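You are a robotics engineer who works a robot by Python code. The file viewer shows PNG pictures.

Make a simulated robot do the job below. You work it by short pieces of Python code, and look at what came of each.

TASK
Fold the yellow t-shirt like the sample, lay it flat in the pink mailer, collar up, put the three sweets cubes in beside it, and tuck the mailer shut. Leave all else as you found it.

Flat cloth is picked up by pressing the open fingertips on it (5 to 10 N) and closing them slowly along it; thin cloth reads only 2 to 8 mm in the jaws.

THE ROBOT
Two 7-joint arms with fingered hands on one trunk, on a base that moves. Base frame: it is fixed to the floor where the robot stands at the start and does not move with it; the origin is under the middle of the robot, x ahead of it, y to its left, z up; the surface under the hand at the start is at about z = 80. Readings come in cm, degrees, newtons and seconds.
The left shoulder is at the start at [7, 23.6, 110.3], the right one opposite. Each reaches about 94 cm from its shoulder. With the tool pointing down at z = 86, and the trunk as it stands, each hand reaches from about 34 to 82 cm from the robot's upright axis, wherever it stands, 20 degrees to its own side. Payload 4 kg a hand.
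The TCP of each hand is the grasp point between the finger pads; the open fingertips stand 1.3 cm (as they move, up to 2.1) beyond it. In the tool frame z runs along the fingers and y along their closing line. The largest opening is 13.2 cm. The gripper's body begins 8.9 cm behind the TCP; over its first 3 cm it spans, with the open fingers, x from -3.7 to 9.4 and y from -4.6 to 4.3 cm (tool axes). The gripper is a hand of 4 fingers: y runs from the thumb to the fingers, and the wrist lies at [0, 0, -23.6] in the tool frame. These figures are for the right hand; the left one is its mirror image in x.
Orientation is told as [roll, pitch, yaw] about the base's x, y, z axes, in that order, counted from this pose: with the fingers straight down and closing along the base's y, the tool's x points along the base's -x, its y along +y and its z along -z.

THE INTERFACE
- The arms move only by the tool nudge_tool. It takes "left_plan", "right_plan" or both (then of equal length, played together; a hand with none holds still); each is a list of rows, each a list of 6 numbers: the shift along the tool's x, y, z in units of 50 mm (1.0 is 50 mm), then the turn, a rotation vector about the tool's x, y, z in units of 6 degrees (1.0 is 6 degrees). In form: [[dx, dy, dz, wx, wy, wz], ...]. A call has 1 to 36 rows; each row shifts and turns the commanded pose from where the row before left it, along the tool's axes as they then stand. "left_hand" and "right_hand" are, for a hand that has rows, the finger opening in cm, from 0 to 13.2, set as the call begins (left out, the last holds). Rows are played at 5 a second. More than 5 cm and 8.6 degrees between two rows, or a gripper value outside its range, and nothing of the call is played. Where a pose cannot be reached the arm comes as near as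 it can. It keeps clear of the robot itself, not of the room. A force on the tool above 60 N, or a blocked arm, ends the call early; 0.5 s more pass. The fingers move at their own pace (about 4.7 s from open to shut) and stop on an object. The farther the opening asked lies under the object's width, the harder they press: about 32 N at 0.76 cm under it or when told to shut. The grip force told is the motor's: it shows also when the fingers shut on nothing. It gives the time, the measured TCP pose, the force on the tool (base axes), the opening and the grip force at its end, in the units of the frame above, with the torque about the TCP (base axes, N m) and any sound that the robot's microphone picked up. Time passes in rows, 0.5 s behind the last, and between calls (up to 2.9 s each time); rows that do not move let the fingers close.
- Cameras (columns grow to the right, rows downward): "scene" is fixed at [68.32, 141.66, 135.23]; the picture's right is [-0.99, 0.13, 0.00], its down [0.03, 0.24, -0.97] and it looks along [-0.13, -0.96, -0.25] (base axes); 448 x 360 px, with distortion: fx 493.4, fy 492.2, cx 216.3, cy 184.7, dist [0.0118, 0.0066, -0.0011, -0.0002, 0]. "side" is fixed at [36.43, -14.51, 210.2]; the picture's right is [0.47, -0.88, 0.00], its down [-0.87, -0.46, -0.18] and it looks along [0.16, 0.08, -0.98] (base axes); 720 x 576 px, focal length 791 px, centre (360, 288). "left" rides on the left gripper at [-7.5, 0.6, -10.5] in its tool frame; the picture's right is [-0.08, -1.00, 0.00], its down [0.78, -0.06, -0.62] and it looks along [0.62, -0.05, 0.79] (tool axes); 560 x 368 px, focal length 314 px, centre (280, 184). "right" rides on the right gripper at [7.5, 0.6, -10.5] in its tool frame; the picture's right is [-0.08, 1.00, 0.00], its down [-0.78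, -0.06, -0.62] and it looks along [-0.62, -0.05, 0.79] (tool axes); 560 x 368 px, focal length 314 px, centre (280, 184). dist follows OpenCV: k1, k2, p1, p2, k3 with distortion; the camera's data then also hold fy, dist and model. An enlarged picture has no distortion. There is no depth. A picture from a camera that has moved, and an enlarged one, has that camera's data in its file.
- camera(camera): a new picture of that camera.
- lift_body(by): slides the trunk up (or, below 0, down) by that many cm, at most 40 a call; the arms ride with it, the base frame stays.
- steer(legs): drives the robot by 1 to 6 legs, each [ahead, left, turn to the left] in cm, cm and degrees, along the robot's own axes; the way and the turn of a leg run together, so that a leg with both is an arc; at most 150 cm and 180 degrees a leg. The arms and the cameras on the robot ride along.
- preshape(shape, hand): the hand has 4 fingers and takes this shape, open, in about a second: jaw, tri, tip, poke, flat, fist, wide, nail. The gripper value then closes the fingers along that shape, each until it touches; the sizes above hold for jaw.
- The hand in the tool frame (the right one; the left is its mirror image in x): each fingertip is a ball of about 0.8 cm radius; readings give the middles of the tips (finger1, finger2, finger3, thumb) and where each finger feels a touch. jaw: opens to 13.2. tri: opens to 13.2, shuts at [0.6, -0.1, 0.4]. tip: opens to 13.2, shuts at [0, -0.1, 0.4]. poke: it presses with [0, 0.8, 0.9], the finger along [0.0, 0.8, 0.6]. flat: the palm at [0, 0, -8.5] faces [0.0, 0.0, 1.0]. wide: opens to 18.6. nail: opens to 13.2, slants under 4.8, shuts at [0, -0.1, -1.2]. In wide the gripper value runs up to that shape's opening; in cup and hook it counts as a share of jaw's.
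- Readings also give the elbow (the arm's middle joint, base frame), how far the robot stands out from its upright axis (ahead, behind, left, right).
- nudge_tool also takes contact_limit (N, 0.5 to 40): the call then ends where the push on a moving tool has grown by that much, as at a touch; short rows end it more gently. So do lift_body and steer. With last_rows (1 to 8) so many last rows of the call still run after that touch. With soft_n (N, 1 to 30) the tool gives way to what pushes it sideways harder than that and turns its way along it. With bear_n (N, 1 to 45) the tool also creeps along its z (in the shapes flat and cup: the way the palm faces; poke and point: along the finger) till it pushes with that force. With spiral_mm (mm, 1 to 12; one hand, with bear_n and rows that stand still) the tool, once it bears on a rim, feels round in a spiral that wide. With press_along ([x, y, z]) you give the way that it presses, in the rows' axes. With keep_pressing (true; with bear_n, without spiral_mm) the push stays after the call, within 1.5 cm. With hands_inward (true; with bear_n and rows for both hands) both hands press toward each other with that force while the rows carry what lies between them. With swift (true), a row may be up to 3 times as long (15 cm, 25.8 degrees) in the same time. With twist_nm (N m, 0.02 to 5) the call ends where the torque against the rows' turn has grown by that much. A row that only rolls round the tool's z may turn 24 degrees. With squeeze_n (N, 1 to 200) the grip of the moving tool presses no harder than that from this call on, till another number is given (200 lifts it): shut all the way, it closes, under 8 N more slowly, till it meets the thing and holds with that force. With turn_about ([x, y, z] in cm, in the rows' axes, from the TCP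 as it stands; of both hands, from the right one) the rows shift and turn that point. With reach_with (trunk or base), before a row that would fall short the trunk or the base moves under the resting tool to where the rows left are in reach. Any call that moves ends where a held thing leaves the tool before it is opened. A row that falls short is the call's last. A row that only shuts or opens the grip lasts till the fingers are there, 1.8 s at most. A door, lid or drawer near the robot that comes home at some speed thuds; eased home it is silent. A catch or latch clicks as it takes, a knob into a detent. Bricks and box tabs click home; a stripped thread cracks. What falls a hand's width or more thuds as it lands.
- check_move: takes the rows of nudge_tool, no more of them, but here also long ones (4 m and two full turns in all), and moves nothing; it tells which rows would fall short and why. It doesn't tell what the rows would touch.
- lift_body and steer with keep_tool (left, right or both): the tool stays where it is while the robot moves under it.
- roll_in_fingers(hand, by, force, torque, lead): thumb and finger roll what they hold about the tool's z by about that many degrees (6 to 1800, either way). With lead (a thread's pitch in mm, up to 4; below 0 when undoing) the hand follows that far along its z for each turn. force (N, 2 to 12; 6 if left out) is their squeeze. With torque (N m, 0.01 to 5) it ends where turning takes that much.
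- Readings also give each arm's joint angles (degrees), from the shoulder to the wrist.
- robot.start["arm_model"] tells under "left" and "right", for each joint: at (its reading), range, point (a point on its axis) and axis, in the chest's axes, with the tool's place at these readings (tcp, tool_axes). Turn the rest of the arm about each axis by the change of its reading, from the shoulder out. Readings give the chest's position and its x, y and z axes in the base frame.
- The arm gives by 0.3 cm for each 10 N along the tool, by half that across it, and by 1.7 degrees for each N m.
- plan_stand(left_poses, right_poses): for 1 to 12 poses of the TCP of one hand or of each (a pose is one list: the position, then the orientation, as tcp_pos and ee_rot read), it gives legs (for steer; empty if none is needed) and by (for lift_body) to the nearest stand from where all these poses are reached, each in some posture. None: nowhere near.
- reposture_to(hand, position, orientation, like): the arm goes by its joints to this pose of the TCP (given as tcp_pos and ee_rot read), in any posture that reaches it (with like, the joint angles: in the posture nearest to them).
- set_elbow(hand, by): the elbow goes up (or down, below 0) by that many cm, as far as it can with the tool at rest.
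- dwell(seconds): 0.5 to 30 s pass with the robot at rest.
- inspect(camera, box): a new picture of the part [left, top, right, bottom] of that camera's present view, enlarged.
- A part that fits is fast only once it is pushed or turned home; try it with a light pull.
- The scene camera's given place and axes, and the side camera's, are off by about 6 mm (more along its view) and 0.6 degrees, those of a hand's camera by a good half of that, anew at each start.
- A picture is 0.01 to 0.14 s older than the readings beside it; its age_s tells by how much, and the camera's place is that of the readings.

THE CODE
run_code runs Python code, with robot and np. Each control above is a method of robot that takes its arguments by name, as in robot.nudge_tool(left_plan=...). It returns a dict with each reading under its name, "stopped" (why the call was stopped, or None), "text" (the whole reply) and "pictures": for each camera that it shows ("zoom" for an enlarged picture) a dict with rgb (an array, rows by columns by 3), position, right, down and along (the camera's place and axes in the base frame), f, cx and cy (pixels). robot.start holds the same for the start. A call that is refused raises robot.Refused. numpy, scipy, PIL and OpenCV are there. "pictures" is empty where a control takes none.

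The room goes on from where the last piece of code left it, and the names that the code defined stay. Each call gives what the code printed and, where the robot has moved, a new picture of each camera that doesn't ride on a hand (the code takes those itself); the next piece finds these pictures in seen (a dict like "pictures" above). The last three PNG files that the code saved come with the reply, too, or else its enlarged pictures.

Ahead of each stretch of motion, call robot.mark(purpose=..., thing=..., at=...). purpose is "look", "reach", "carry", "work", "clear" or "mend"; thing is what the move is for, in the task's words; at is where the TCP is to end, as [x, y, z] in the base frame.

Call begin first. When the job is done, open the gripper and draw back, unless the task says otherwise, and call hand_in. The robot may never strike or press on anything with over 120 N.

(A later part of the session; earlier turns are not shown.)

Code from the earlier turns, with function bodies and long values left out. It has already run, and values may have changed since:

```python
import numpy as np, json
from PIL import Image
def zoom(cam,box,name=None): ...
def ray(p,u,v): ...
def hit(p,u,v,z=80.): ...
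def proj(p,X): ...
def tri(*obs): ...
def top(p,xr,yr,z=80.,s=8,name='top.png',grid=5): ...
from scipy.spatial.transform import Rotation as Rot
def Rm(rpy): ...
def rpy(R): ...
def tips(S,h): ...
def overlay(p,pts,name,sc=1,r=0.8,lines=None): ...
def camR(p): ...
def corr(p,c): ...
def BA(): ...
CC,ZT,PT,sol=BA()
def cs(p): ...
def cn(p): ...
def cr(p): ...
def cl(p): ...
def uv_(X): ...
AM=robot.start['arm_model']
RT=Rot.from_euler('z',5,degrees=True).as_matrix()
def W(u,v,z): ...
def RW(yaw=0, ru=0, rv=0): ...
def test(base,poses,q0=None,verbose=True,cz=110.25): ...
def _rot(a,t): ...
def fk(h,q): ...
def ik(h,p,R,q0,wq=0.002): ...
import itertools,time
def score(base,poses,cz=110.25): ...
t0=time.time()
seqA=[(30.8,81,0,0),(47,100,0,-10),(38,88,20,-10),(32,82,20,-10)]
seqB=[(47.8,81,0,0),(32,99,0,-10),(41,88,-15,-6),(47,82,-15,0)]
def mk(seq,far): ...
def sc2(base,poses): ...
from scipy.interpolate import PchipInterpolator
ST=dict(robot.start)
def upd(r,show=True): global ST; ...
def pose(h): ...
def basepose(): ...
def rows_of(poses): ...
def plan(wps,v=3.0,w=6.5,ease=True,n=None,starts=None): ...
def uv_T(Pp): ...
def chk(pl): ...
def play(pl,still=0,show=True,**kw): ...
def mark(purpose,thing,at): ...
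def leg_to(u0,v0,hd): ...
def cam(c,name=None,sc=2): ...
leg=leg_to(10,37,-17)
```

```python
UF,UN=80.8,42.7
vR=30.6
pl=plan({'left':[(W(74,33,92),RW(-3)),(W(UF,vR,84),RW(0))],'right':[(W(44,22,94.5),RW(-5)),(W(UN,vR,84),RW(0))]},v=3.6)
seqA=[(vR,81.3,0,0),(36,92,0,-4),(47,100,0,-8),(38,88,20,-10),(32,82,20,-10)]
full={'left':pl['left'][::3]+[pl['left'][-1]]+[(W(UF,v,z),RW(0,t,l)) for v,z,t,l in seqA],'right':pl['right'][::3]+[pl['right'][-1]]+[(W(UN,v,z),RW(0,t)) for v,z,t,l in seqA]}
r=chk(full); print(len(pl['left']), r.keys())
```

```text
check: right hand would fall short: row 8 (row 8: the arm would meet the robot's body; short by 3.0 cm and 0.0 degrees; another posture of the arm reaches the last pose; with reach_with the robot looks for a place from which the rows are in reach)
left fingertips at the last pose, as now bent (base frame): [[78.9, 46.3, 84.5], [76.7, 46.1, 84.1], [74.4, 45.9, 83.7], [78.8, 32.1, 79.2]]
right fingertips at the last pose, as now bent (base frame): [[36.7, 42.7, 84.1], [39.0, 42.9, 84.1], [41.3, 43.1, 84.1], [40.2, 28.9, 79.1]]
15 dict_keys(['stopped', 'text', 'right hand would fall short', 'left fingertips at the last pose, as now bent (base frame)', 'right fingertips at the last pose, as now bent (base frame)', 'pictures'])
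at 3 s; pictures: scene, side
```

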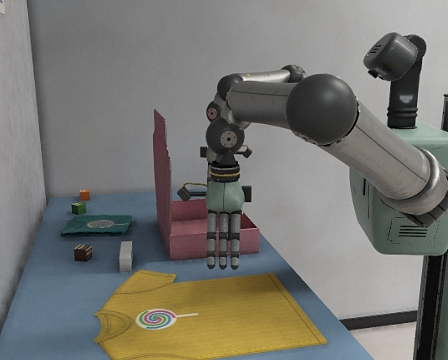

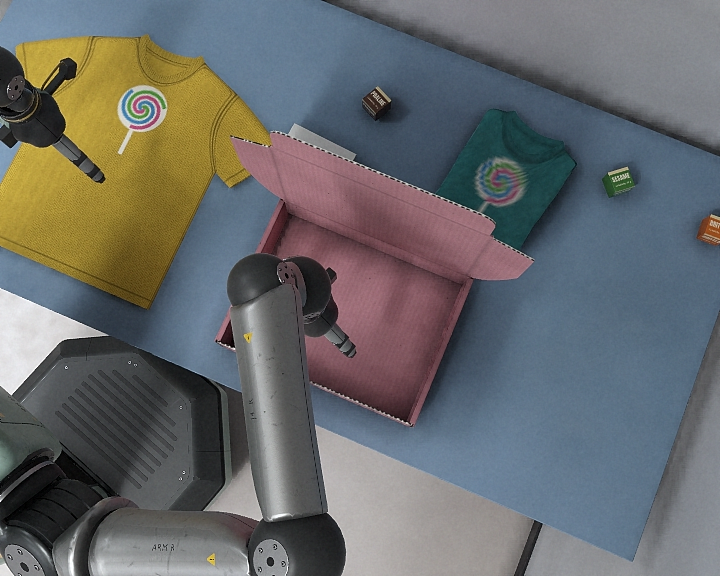

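```python
def chk(pl,short=True):
    kw={h+'_plan':rows_of(pl[h]) for h in pl}
    r=robot.check_move(**kw); print('check:',[l for l in r['text'].split('\n') if 'fingertips' not in l]); return r
for seqA in ([(vR,81.3,0,0),(36,92,5,-4),(47,100,15,-8),(38,88,22,-10),(32,82,22,-10)],
             [(vR,81.3,0,0),(36,92,5,-4),(46,100,10,-8),(38,88,25,-12),(32,82,25,-12)],
             [(vR,81.3,0,0),(36,92,5,-4),(48,101,18,-12),(38,88,30,-14),(32,82,30,-14)]):
    full={'left':pl['left'][::3]+[pl['left'][-1]]+[(W(UF,v,z),RW(0,t,l)) for v,z,t,l in seqA],'right':pl['right'][::3]+[pl['right'][-1]]+[(W(UN,v,z),RW(0,t)) for v,z,t,l in seqA]}
    r=chk(full)
```

```text
check: ['every row is in reach']
check: ['every row is in reach']
check: ['left hand would fall short: row 10 (row 10: joint 3, 5 at its end (1 is at the shoulder); short by 4.3 cm and 1.0 degrees; another posture of the arm reaches the last pose; with reach_with the robot looks for a place from which the rows are in reach)']
at 3 s; pictures: scene, side
```

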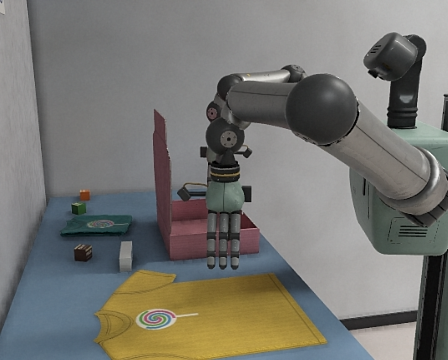

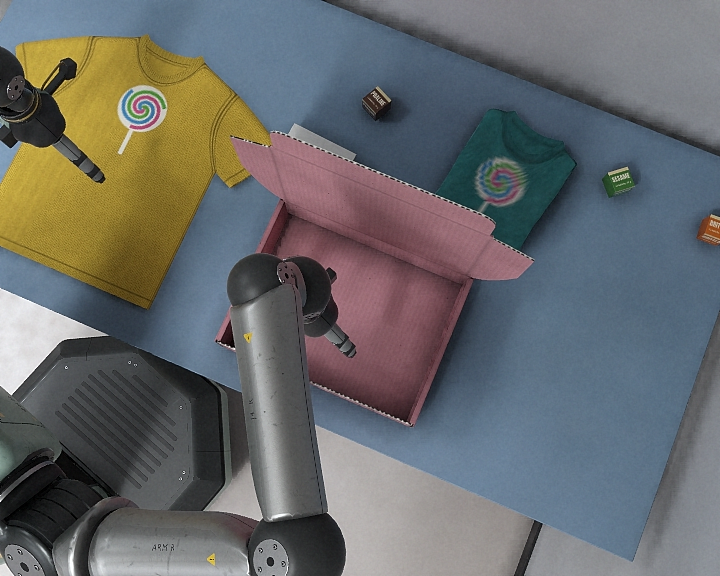

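```python
mark('reach','yellow t-shirt',W(UF,vR,81.8))
r=play(pl,left_hand=4.2,right_hand=4.2)
print(ST['left_fingertips'],ST['right_fingertips'])
L=cam('left','l.png');Rr=cam('right','r.png')
```

```text
t 6.4 stopped: None
  left uvz [80.73 30.78 84.07] rpyT [ 0.1 -0.1 -0.1] F [ 0.2 -0.   0.4] gap 4.1 grip 0.0 q [ 110    4 -136   51  -66   42 -116] elb [ 55.  47. 120.]
  right uvz [42.57 30.68 84.04] rpyT [-0.  -0.1 -0.1] F [ 0.3 -0.  -0.5] gap 4.21 grip 0.1 q [ 123    1 -107  123  -58   18  105] elb [ 39.   5. 128.]
   ["left joints allow a turn about the tool's z of: [60.0, -300.0]", "right joints allow a turn about the tool's z of: [70.0, -280.0]"]
[[-2.27, 2.92, 0.53], [-0.02, 2.86, 0.5], [2.24, 2.82, 0.49], [-0.04, -3.01, 0.41]] [[2.27, 2.85, 0.47], [0.03, 2.87, 0.52], [-2.26, 2.83, 0.48], [-0.07, -3.1, 0.43]]
at 6 s; pictures: scene, side, l.png, r.png
```

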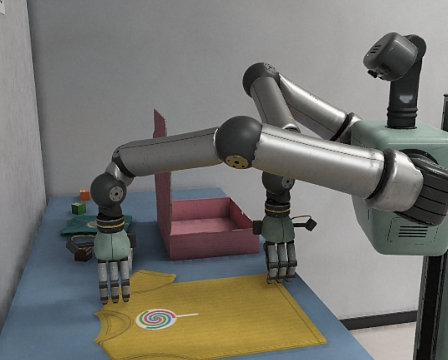

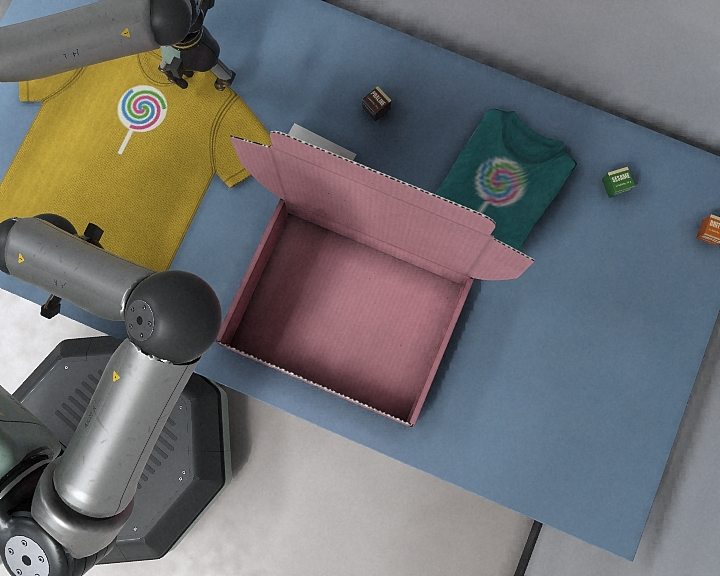

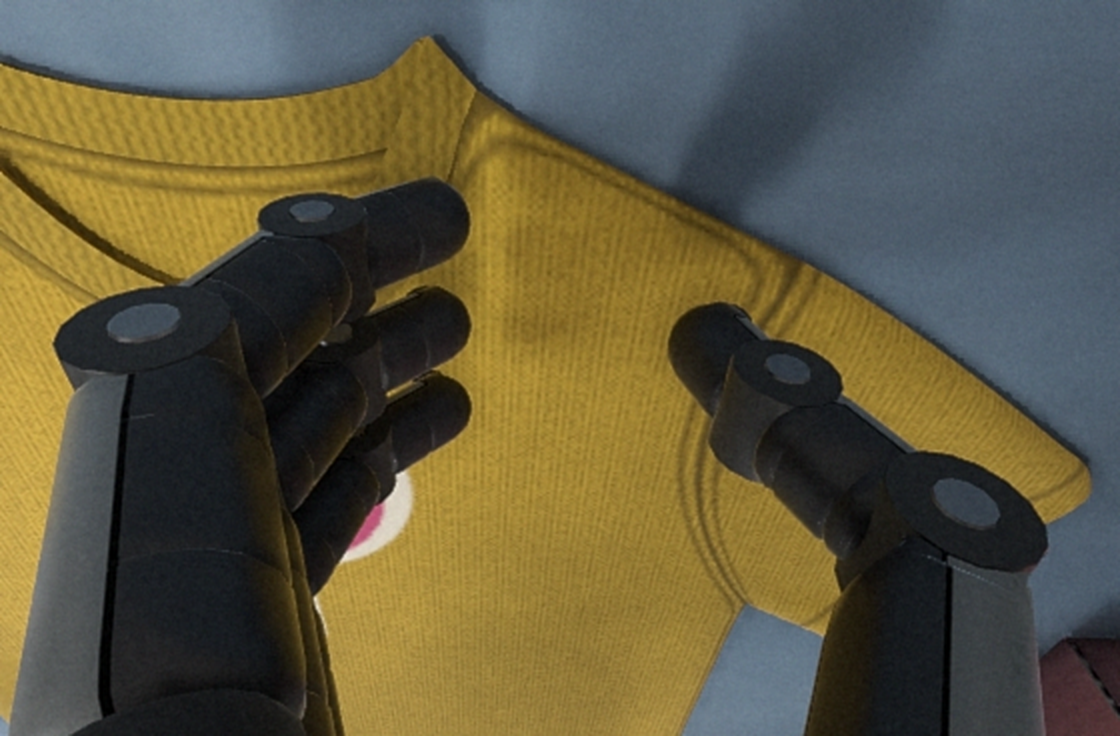

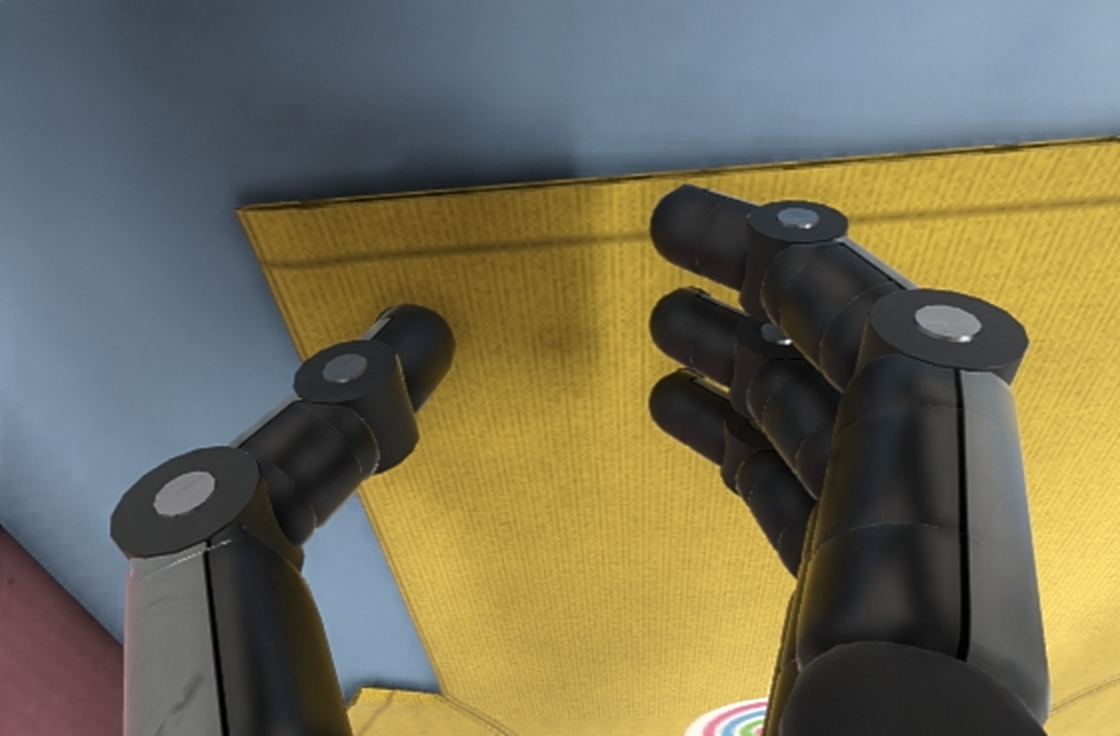

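```python
for n,q in dict(colR=(428,37),neckR=(478,88),shR=(812,265),slvtop=(1088,465),pit=(748,604)).items(): print(n,uv_(hit(L,q[0]/2,q[1]/2,80.3)))
for n,q in dict(hemR=(237,210),hem=(1110,140),pit=(441,694)).items(): print(n,uv_(hit(Rr,q[0]/2,q[1]/2,80.3)))
overlay(L,tips(ST,'left'),'o1.png',2);overlay(Rr,tips(ST,'right'),'o2.png',2)
```

```text
colR [85.7  33.91 80.3 ]
neckR [84.8 32.9 80.3]
shR [81.22 24.46 80.3 ]
slvtop [74.77 13.16 80.3 ]
pit [65.95 22.07 80.3 ]
hemR [40.66 22.93 80.3 ]
hem [40.59 43.71 80.3 ]
pit [66.68 22.86 80.3 ]
at 6 s; pictures: o1.png, o2.png
```

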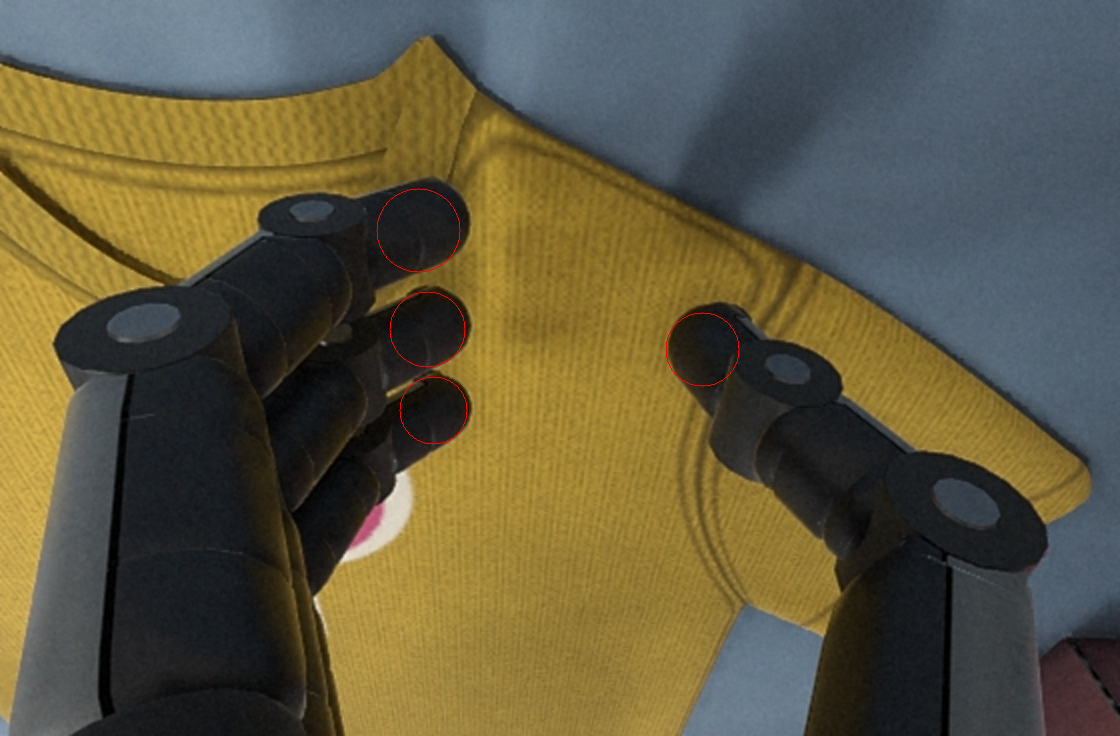

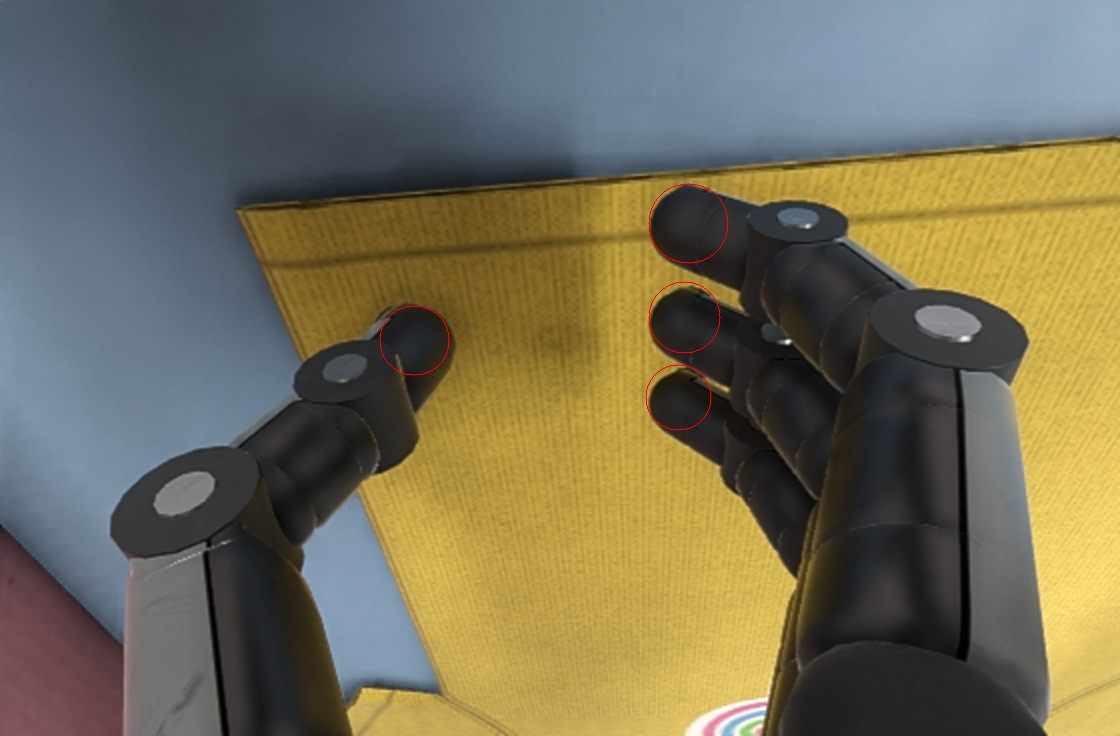

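```python
UN=43.0
pl=plan({'left':[(W(UF,vR,82.0),RW(0))],'right':[(W(UN,vR,82.0),RW(0))]},n=2)
r=play(pl,still=6,bear_n=7)
print(r['text'])
```

```text
t 8.2 stopped: None
  left uvz [80.91 30.59 82.16] rpyT [-0.1 -0.1  0.1] F [ 1.2 -0.1  6.3] gap 4.21 grip 0.1 q [ 108    4 -136   49  -65   42 -115] elb [ 56.  47. 119.]
  right uvz [42.99 30.7  81.54] rpyT [0.3 0.1 0.4] F [-1.4  0.6  8.8] gap 4.25 grip 0.1 q [ 119    0 -110  122  -58   15  104] elb [ 40.   5. 126.]
   ['left_mean force: [0.79, 0.68, 9.63]', 'right_mean force: [-0.56, 0.38, 6.34]', "left joints allow a turn about the tool's z of: [60.0, -300.0]", "right joints allow a turn about the tool's z of: [70.0, -270.0]"]
t: 8.2
left_tcp_pos: [77.94, 37.53, 82.16]
left_ee_rot: [-0.1, -0.1, 5.1]
left_contact_force: [1.2, 0.0, 6.3]
left_mean force: [0.79, 0.68, 9.63]
left_torque: [0.2, 0.07, -0.02]
left_finger_gap: 4.21
left_finger_force: 0.1
left_shape: jaw
left_fingertips: [[-2.34, 2.89, 0.56], [0.02, 2.82, 0.59], [2.27, 2.82, 0.6], [0.02, -3.12, 0.3]]
left_joint angles: [107.6, 4.0, -136.4, 49.4, -64.6, 41.7, -115.2]
left_elbow: [51.29, 51.6, 118.59]
right_tcp_pos: [40.15, 34.33, 81.54]
right_ee_rot: [0.3, 0.1, 5.4]
right_contact_force: [-1.4, 0.5, 8.8]
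right_mean force: [-0.56, 0.38, 6.34]
right_torque: [0.17, 0.17, 0.01]
right_finger_gap: 4.25
right_finger_force: 0.1
right_shape: jaw
right_fingertips: [[2.27, 2.85, 0.47], [0.03, 2.87, 0.52], [-2.26, 2.83, 0.48], [0.02, -3.08, 0.31]]
right_joint angles: [119.4, -0.1, -110.0, 121.6, -57.7, 15.0, 103.5]
right_elbow: [39.09, 8.8, 126.41]
left joints allow a turn about the tool's z of: [60.0, -300.0]
right joints allow a turn about the tool's z of: [70.0, -270.0]
trunk travel left (down, up): [-58.2, 35.8]
robot x, y, heading: [6.4, 36.75, -11.9]
stands out: [80.0, 29.0, 32.0, 30.0]
chest position: [6.71, 36.74, 110.27]
chest axes: [[0.9782, -0.2079, -0.0028], [0.2079, 0.9782, -0.0003], [0.0028, -0.0003, 1.0]]
at 8 s; pictures: scene, side
```

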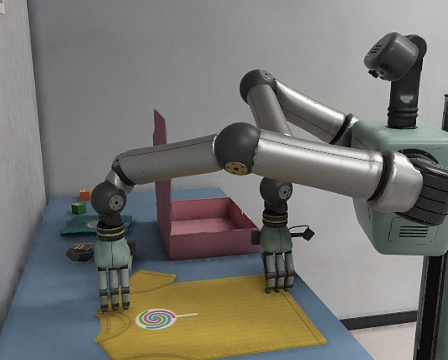

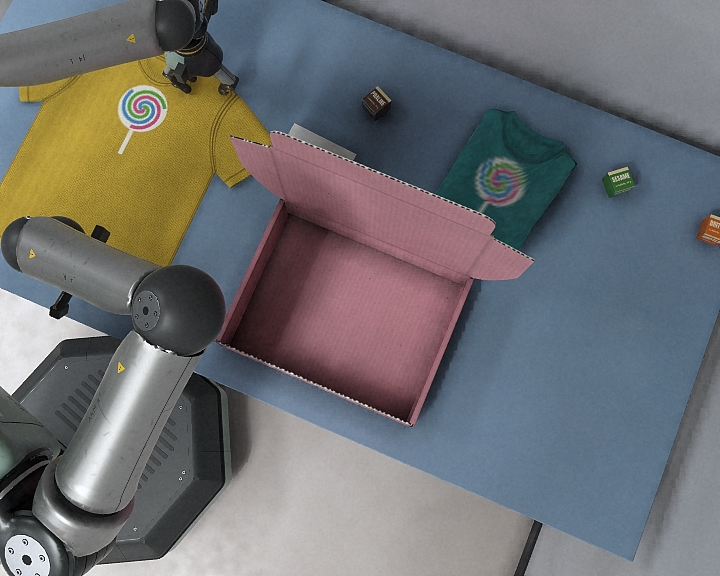

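```python
mark('work','yellow t-shirt',W(UF,vR,82))
row=[[0,0,0,-1.5/6,0,0]]+[[0]*6]*2   # tool x is -u, so this lowers the thumb
r=upd(robot.nudge_tool(left_plan=row,right_plan=row,bear_n=7.5))
print(ST['left_torque'],ST['right_torque'])
r=upd(robot.nudge_tool(left_plan=[[0]*6]*10,right_plan=[[0]*6]*10,left_hand=0,right_hand=0,bear_n=7.5))
print(ST['left_torque'],ST['right_torque'],ST['left_fingertips'],ST['right_fingertips'])
L=cam('left','l.png');Rr=cam('right','r.png')
```

```text
t 9.3 stopped: None
  left uvz [80.91 30.45 82.1 ] rpyT [ 0.9 -0.1  0.2] F [-0.3  0.5  8.1] gap 4.21 grip 0.0 q [ 107    3 -137   48  -65   42 -115] elb [ 55.  46. 118.]
  right uvz [43.02 30.66 81.54] rpyT [1.3 0.2 0.1] F [ 0.1 -0.7  7.9] gap 4.21 grip 0.1 q [ 119    1 -110  122  -57   15  103] elb [ 40.   5. 126.]
   ['left_mean force: [0.74, 0.62, 7.11]', 'right_mean force: [-0.3, -0.68, 7.81]', "left joints allow a turn about the tool's z of: [60.0, -300.0]", "right joints allow a turn about the tool's z of: [70.0, -280.0]"]
[-0.2, -0.02, -0.01] [-0.17, 0.02, -0.02]
t 13.9 stopped: None
  left uvz [80.82 30.47 82.13] rpyT [ 1.1 -0.1  0. ] F [-1.1 -0.7  7.7] gap 0.0 grip 32.1 q [ 107    3 -138   48  -65   43 -116] elb [ 55.  46. 118.]
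  right uvz [43.11 30.66 81.58] rpyT [1.5 0.  0.2] F [ 2.3 -1.4  7.4] gap 0.0 grip 32.1 q [ 119    1 -110  122  -57   14  103] elb [ 40.   5. 126.]
   ['left_mean force: [-1.04, -0.67, 7.26]', 'right_mean force: [2.07, -1.27, 7.15]', "left joints allow a turn about the tool's z of: [60.0, -300.0]", "right joints allow a turn about the tool's z of: [70.0, -280.0]"]
[0.02, 0.01, -0.05] [0.0, 0.03, 0.03] [[-2.27, -1.42, -0.27], [0.03, 1.14, 0.61], [2.31, -0.39, 0.08], [-0.02, -0.57, 0.13]] [[2.3, -1.28, -0.26], [0.06, 0.99, 0.7], [-2.3, -0.73, 0.15], [0.03, -0.8, 0.29]]
at 14 s; pictures: scene, side, l.png, r.png
```

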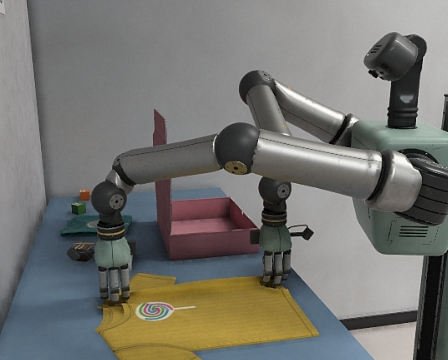

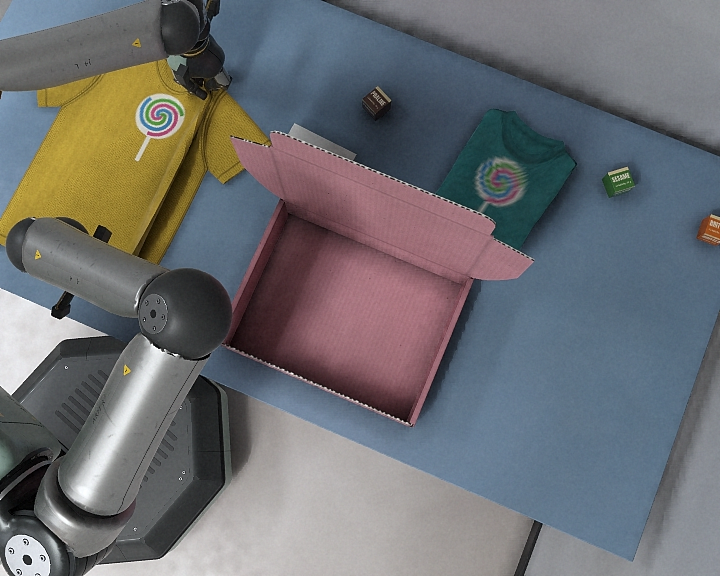

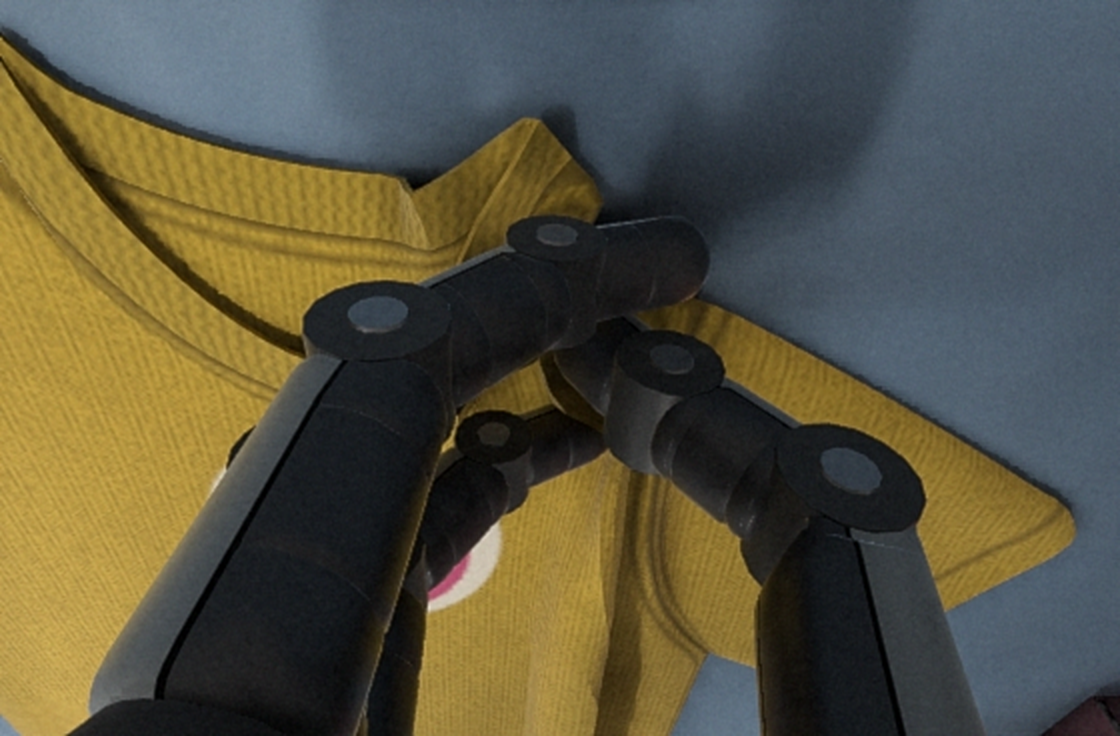

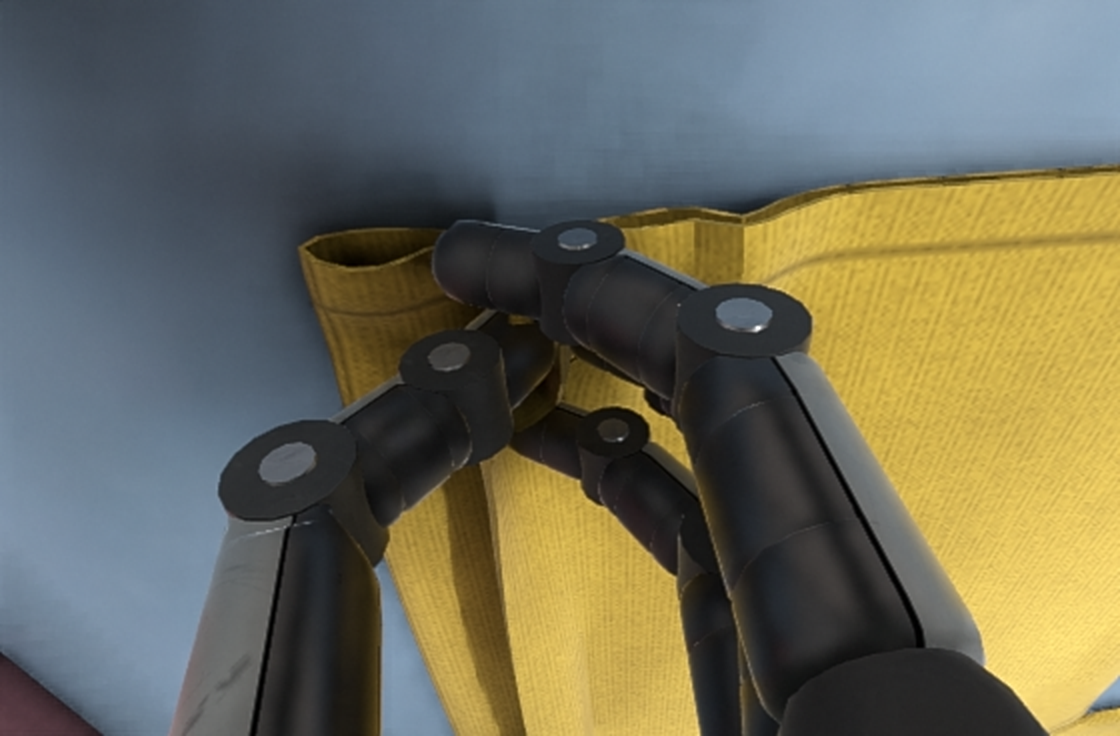

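```python
mark('work','yellow t-shirt',W(UF,47,100))
pl=plan({'left':[(W(UF,31,85),RW(0,2,0)),(W(UF,33.5,90),RW(0,4,-3))],'right':[(W(UN,31,84.5),RW(0,2)),(W(UN,33.5,89.5),RW(0,4))]},v=2.0)
r=play(pl)
L=cam('left','l.png');Rr=cam('right','r.png')
a=zoom('scene',[80,220,340,360],'a.png')
```

```text
t 15.8 stopped: None
  left uvz [80.77 33.63 89.62] rpyT [ 4.1 -2.7 -0. ] F [-2.4 -0.2  0.1] gap 0.0 grip 32.1 q [ 117    5 -138   56  -70   43 -117] elb [ 54.  48. 124.]
  right uvz [43.05 33.53 89.21] rpyT [3.9 0.1 0.1] F [ 2.9  0.  -0.4] gap 0.0 grip 32.0 q [ 126    3 -101  121  -59   25  105] elb [ 37.   4. 130.]
   ["left joints allow a turn about the tool's z of: [60.0, -300.0]", "right joints allow a turn about the tool's z of: [70.0, -290.0]"]
at 16 s; pictures: scene, side, l.png, r.png, a.png
```

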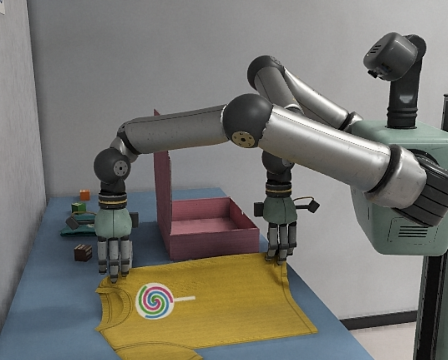

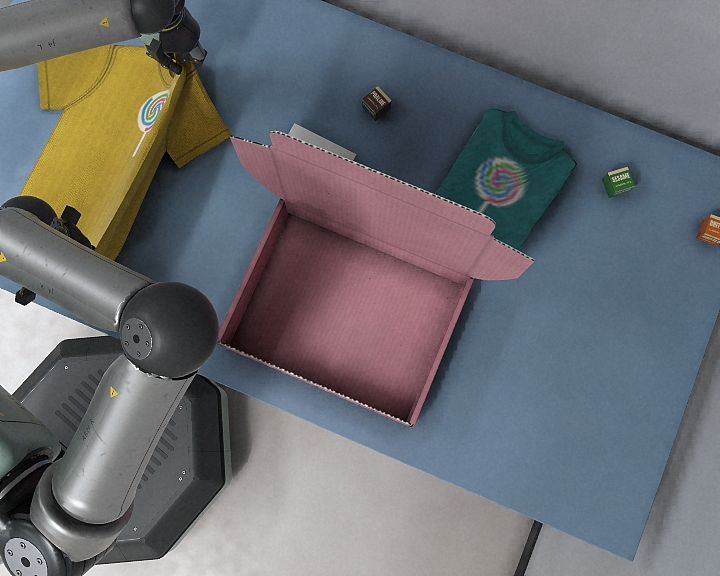

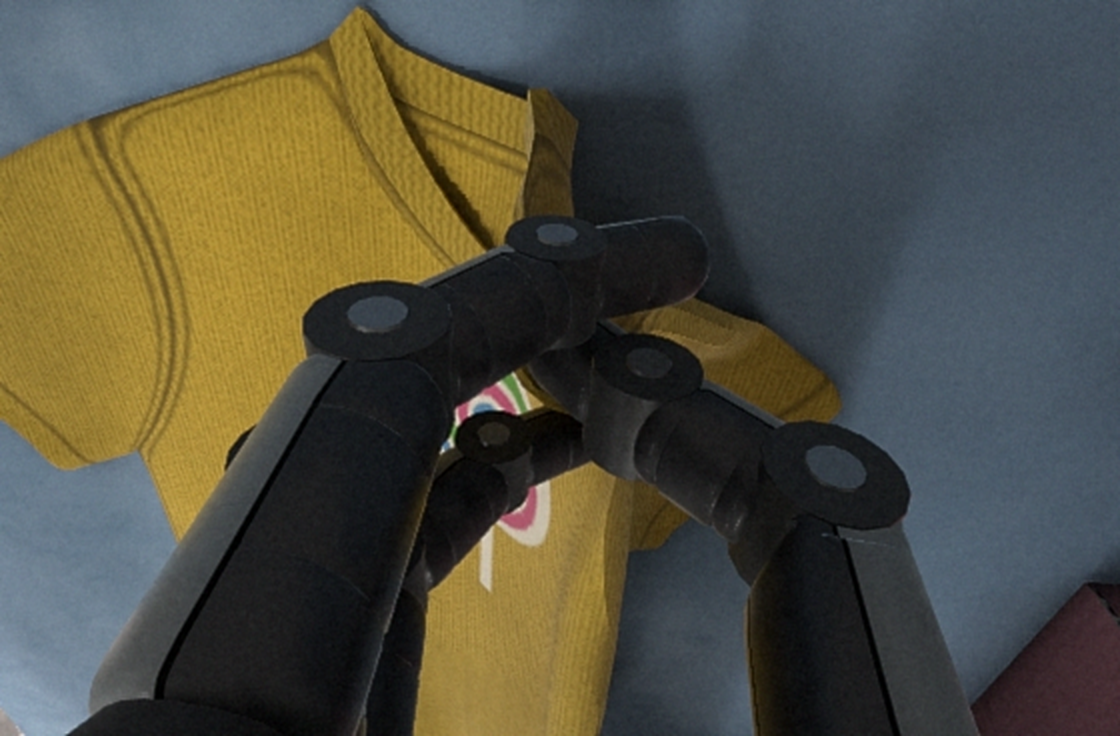

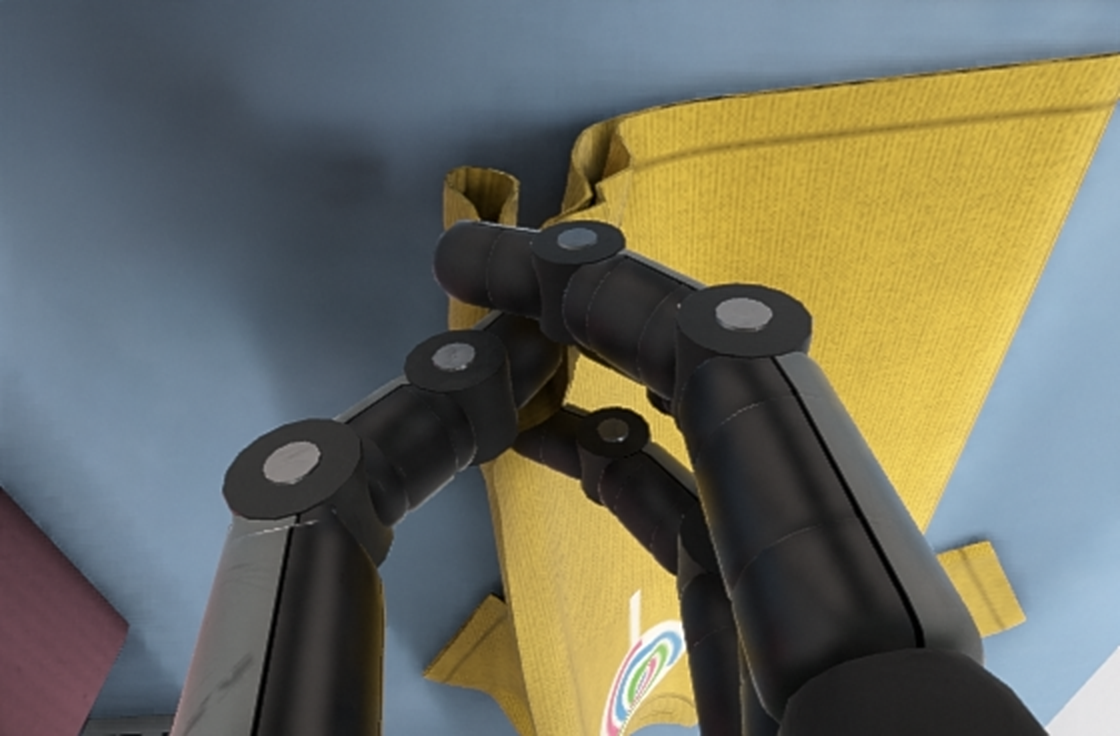

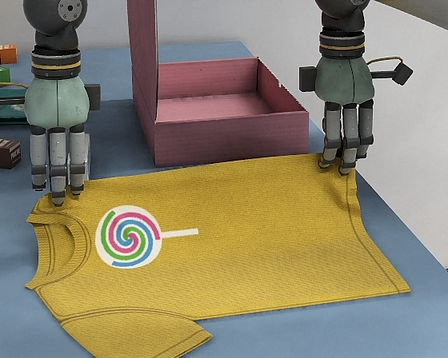

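```python
UF2=80.5
up={'left':[(W(UF2,39.5,95.5),RW(0,9,-6)),(W(UF2,47,100),RW(0,15,-8))],'right':[(W(UN,39.5,95),RW(0,9)),(W(UN,47,99.5),RW(0,15))]}
seqD=[(43,94.5,19,-9),(37.5,87.3,22,-10),(33,85.8,22,-11),(28.8,82.4,18,-11)]
dn={'left':[(W(UF2,v,z+.5),RW(0,t,l)) for v,z,t,l in seqD],'right':[(W(UN,v,z),RW(0,t)) for v,z,t,l in seqD]}
r=chk({h:[pose(h)]+up[h]+dn[h] for h in up})
if 'every row' in r['text']:
    r=play(plan(up,v=2.2),still=1)
    L=cam('left','l.png');Rr=cam('right','r.png')
```

```text
check: ['every row is in reach']
t 18.7 stopped: None
  left uvz [ 80.46  46.95 100.  ] rpyT [14.9 -8.  -0.1] F [-2.8 -0.3 -0.4] gap 0.0 grip 31.6 q [ 131   14 -142   67  -81   37 -126] elb [ 51.  55. 131.]
  right uvz [43.01 47.05 99.54] rpyT [15.1  0.  -0.1] F [ 3.  -0.1  0. ] gap 0.0 grip 32.4 q [130  -5 -88 106 -57  33 110] elb [ 36.  10. 132.]
   ["left joints allow a turn about the tool's z of: [40.0, -300.0]", "right joints allow a turn about the tool's z of: [70.0, -310.0]"]
at 19 s; pictures: scene, side, l.png, r.png
```

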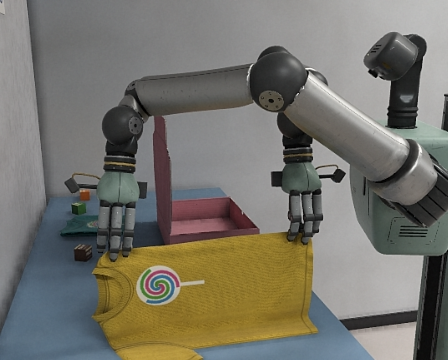

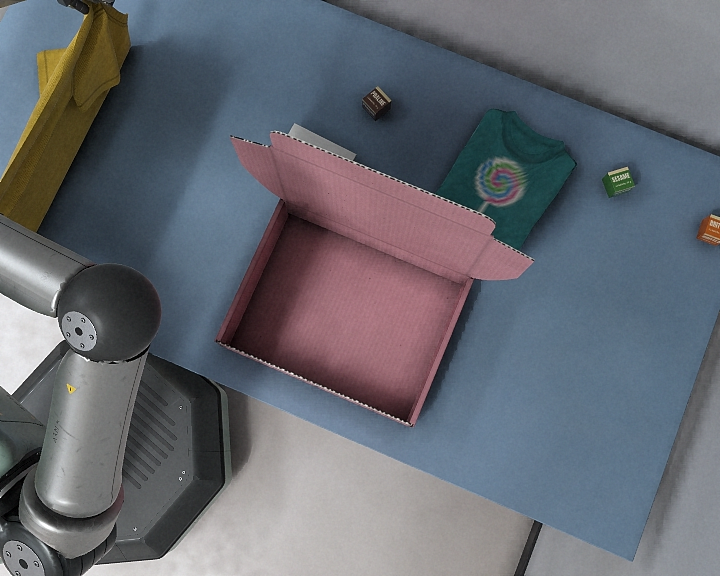

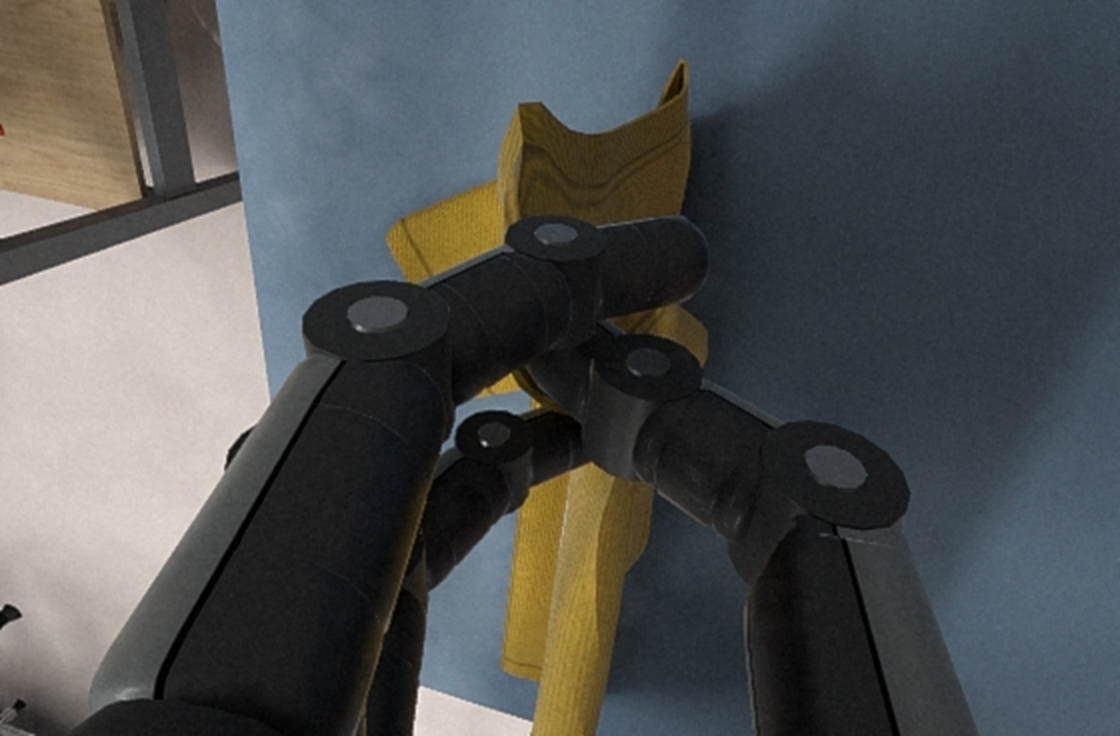

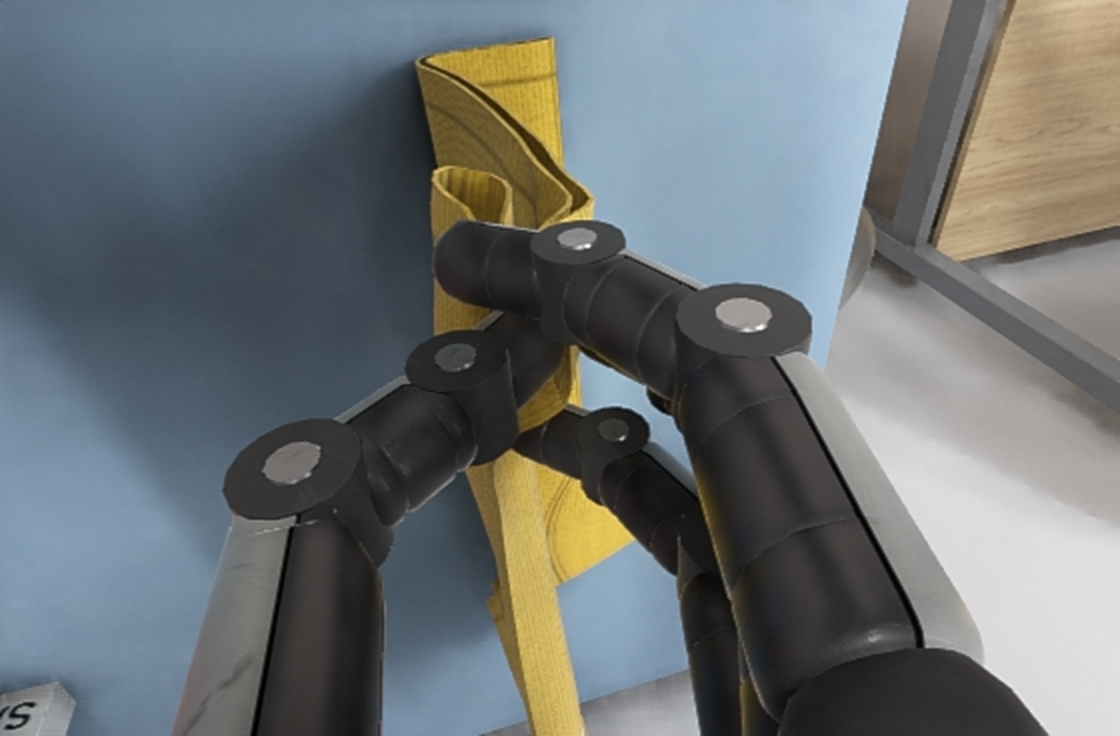

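```python
a=zoom('side',[0,0,200,160],'a.png')
b=zoom('right',[200,240,340,368],'b.png')
print(uv_(hit(Rr,553/2,37/2,80.3)),uv_(hit(L,387/2,238/2,80.3)))
```

```text
[40.81 52.25 80.3 ] [74.25 61.27 80.3 ]
at 19 s; pictures: a.png, b.png
```

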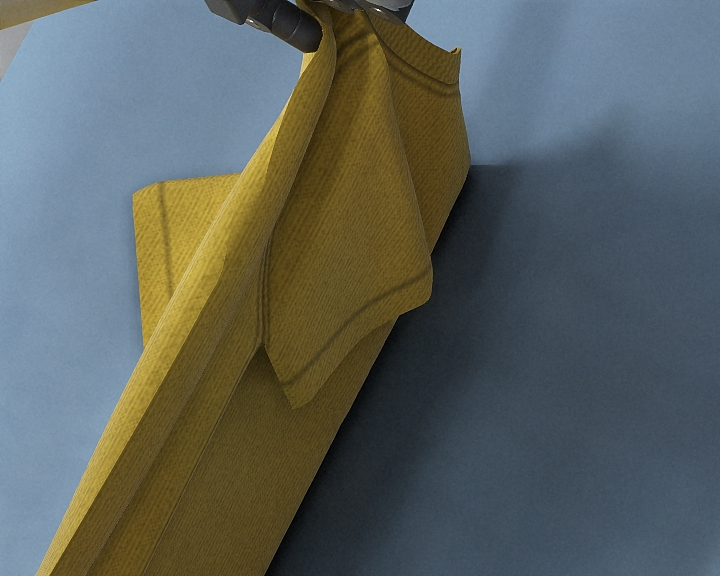

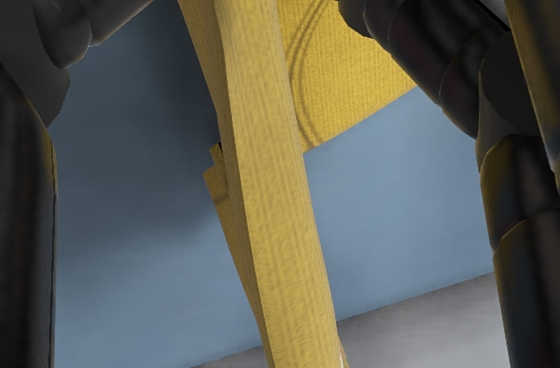

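```python
mark('work','yellow t-shirt',W(UF2,28.6,82.8))
seqD=[(43,94.5,19,-9),(37.8,87.5,22,-10),(33,85.8,22,-11),(28.6,82.3,18,-11)]
dn={'left':[(W(UF2,v,z+.5),RW(0,t,l)) for v,z,t,l in seqD],'right':[(W(UN,v,z),RW(0,t)) for v,z,t,l in seqD]}
r=play(plan(dn,v=1.7))
L=cam('left','l.png');Rr=cam('right','r.png')
a=zoom('side',[0,0,320,320],'a.png')
```

```text
t 23.1 stopped: None
  left uvz [80.62 28.45 82.84] rpyT [ 18.1 -11.   -0.1] F [-3.1  0.5  1.4] gap 0.0 grip 31.9 q [ 103  -14 -144   36  -78   36 -117] elb [ 52.  37. 116.]
  right uvz [42.95 28.5  82.32] rpyT [18.3  0.   0.2] F [2.9 0.4 0.6] gap 0.0 grip 31.6 q [ 112   22 -110  130  -50    9   92] elb [ 36.  -7. 122.]
   ["left joints allow a turn about the tool's z of: [50.0, -290.0]", "right joints allow a turn about the tool's z of: [80.0, -270.0]"]
at 23 s; pictures: scene, side, l.png, r.png, a.png
```

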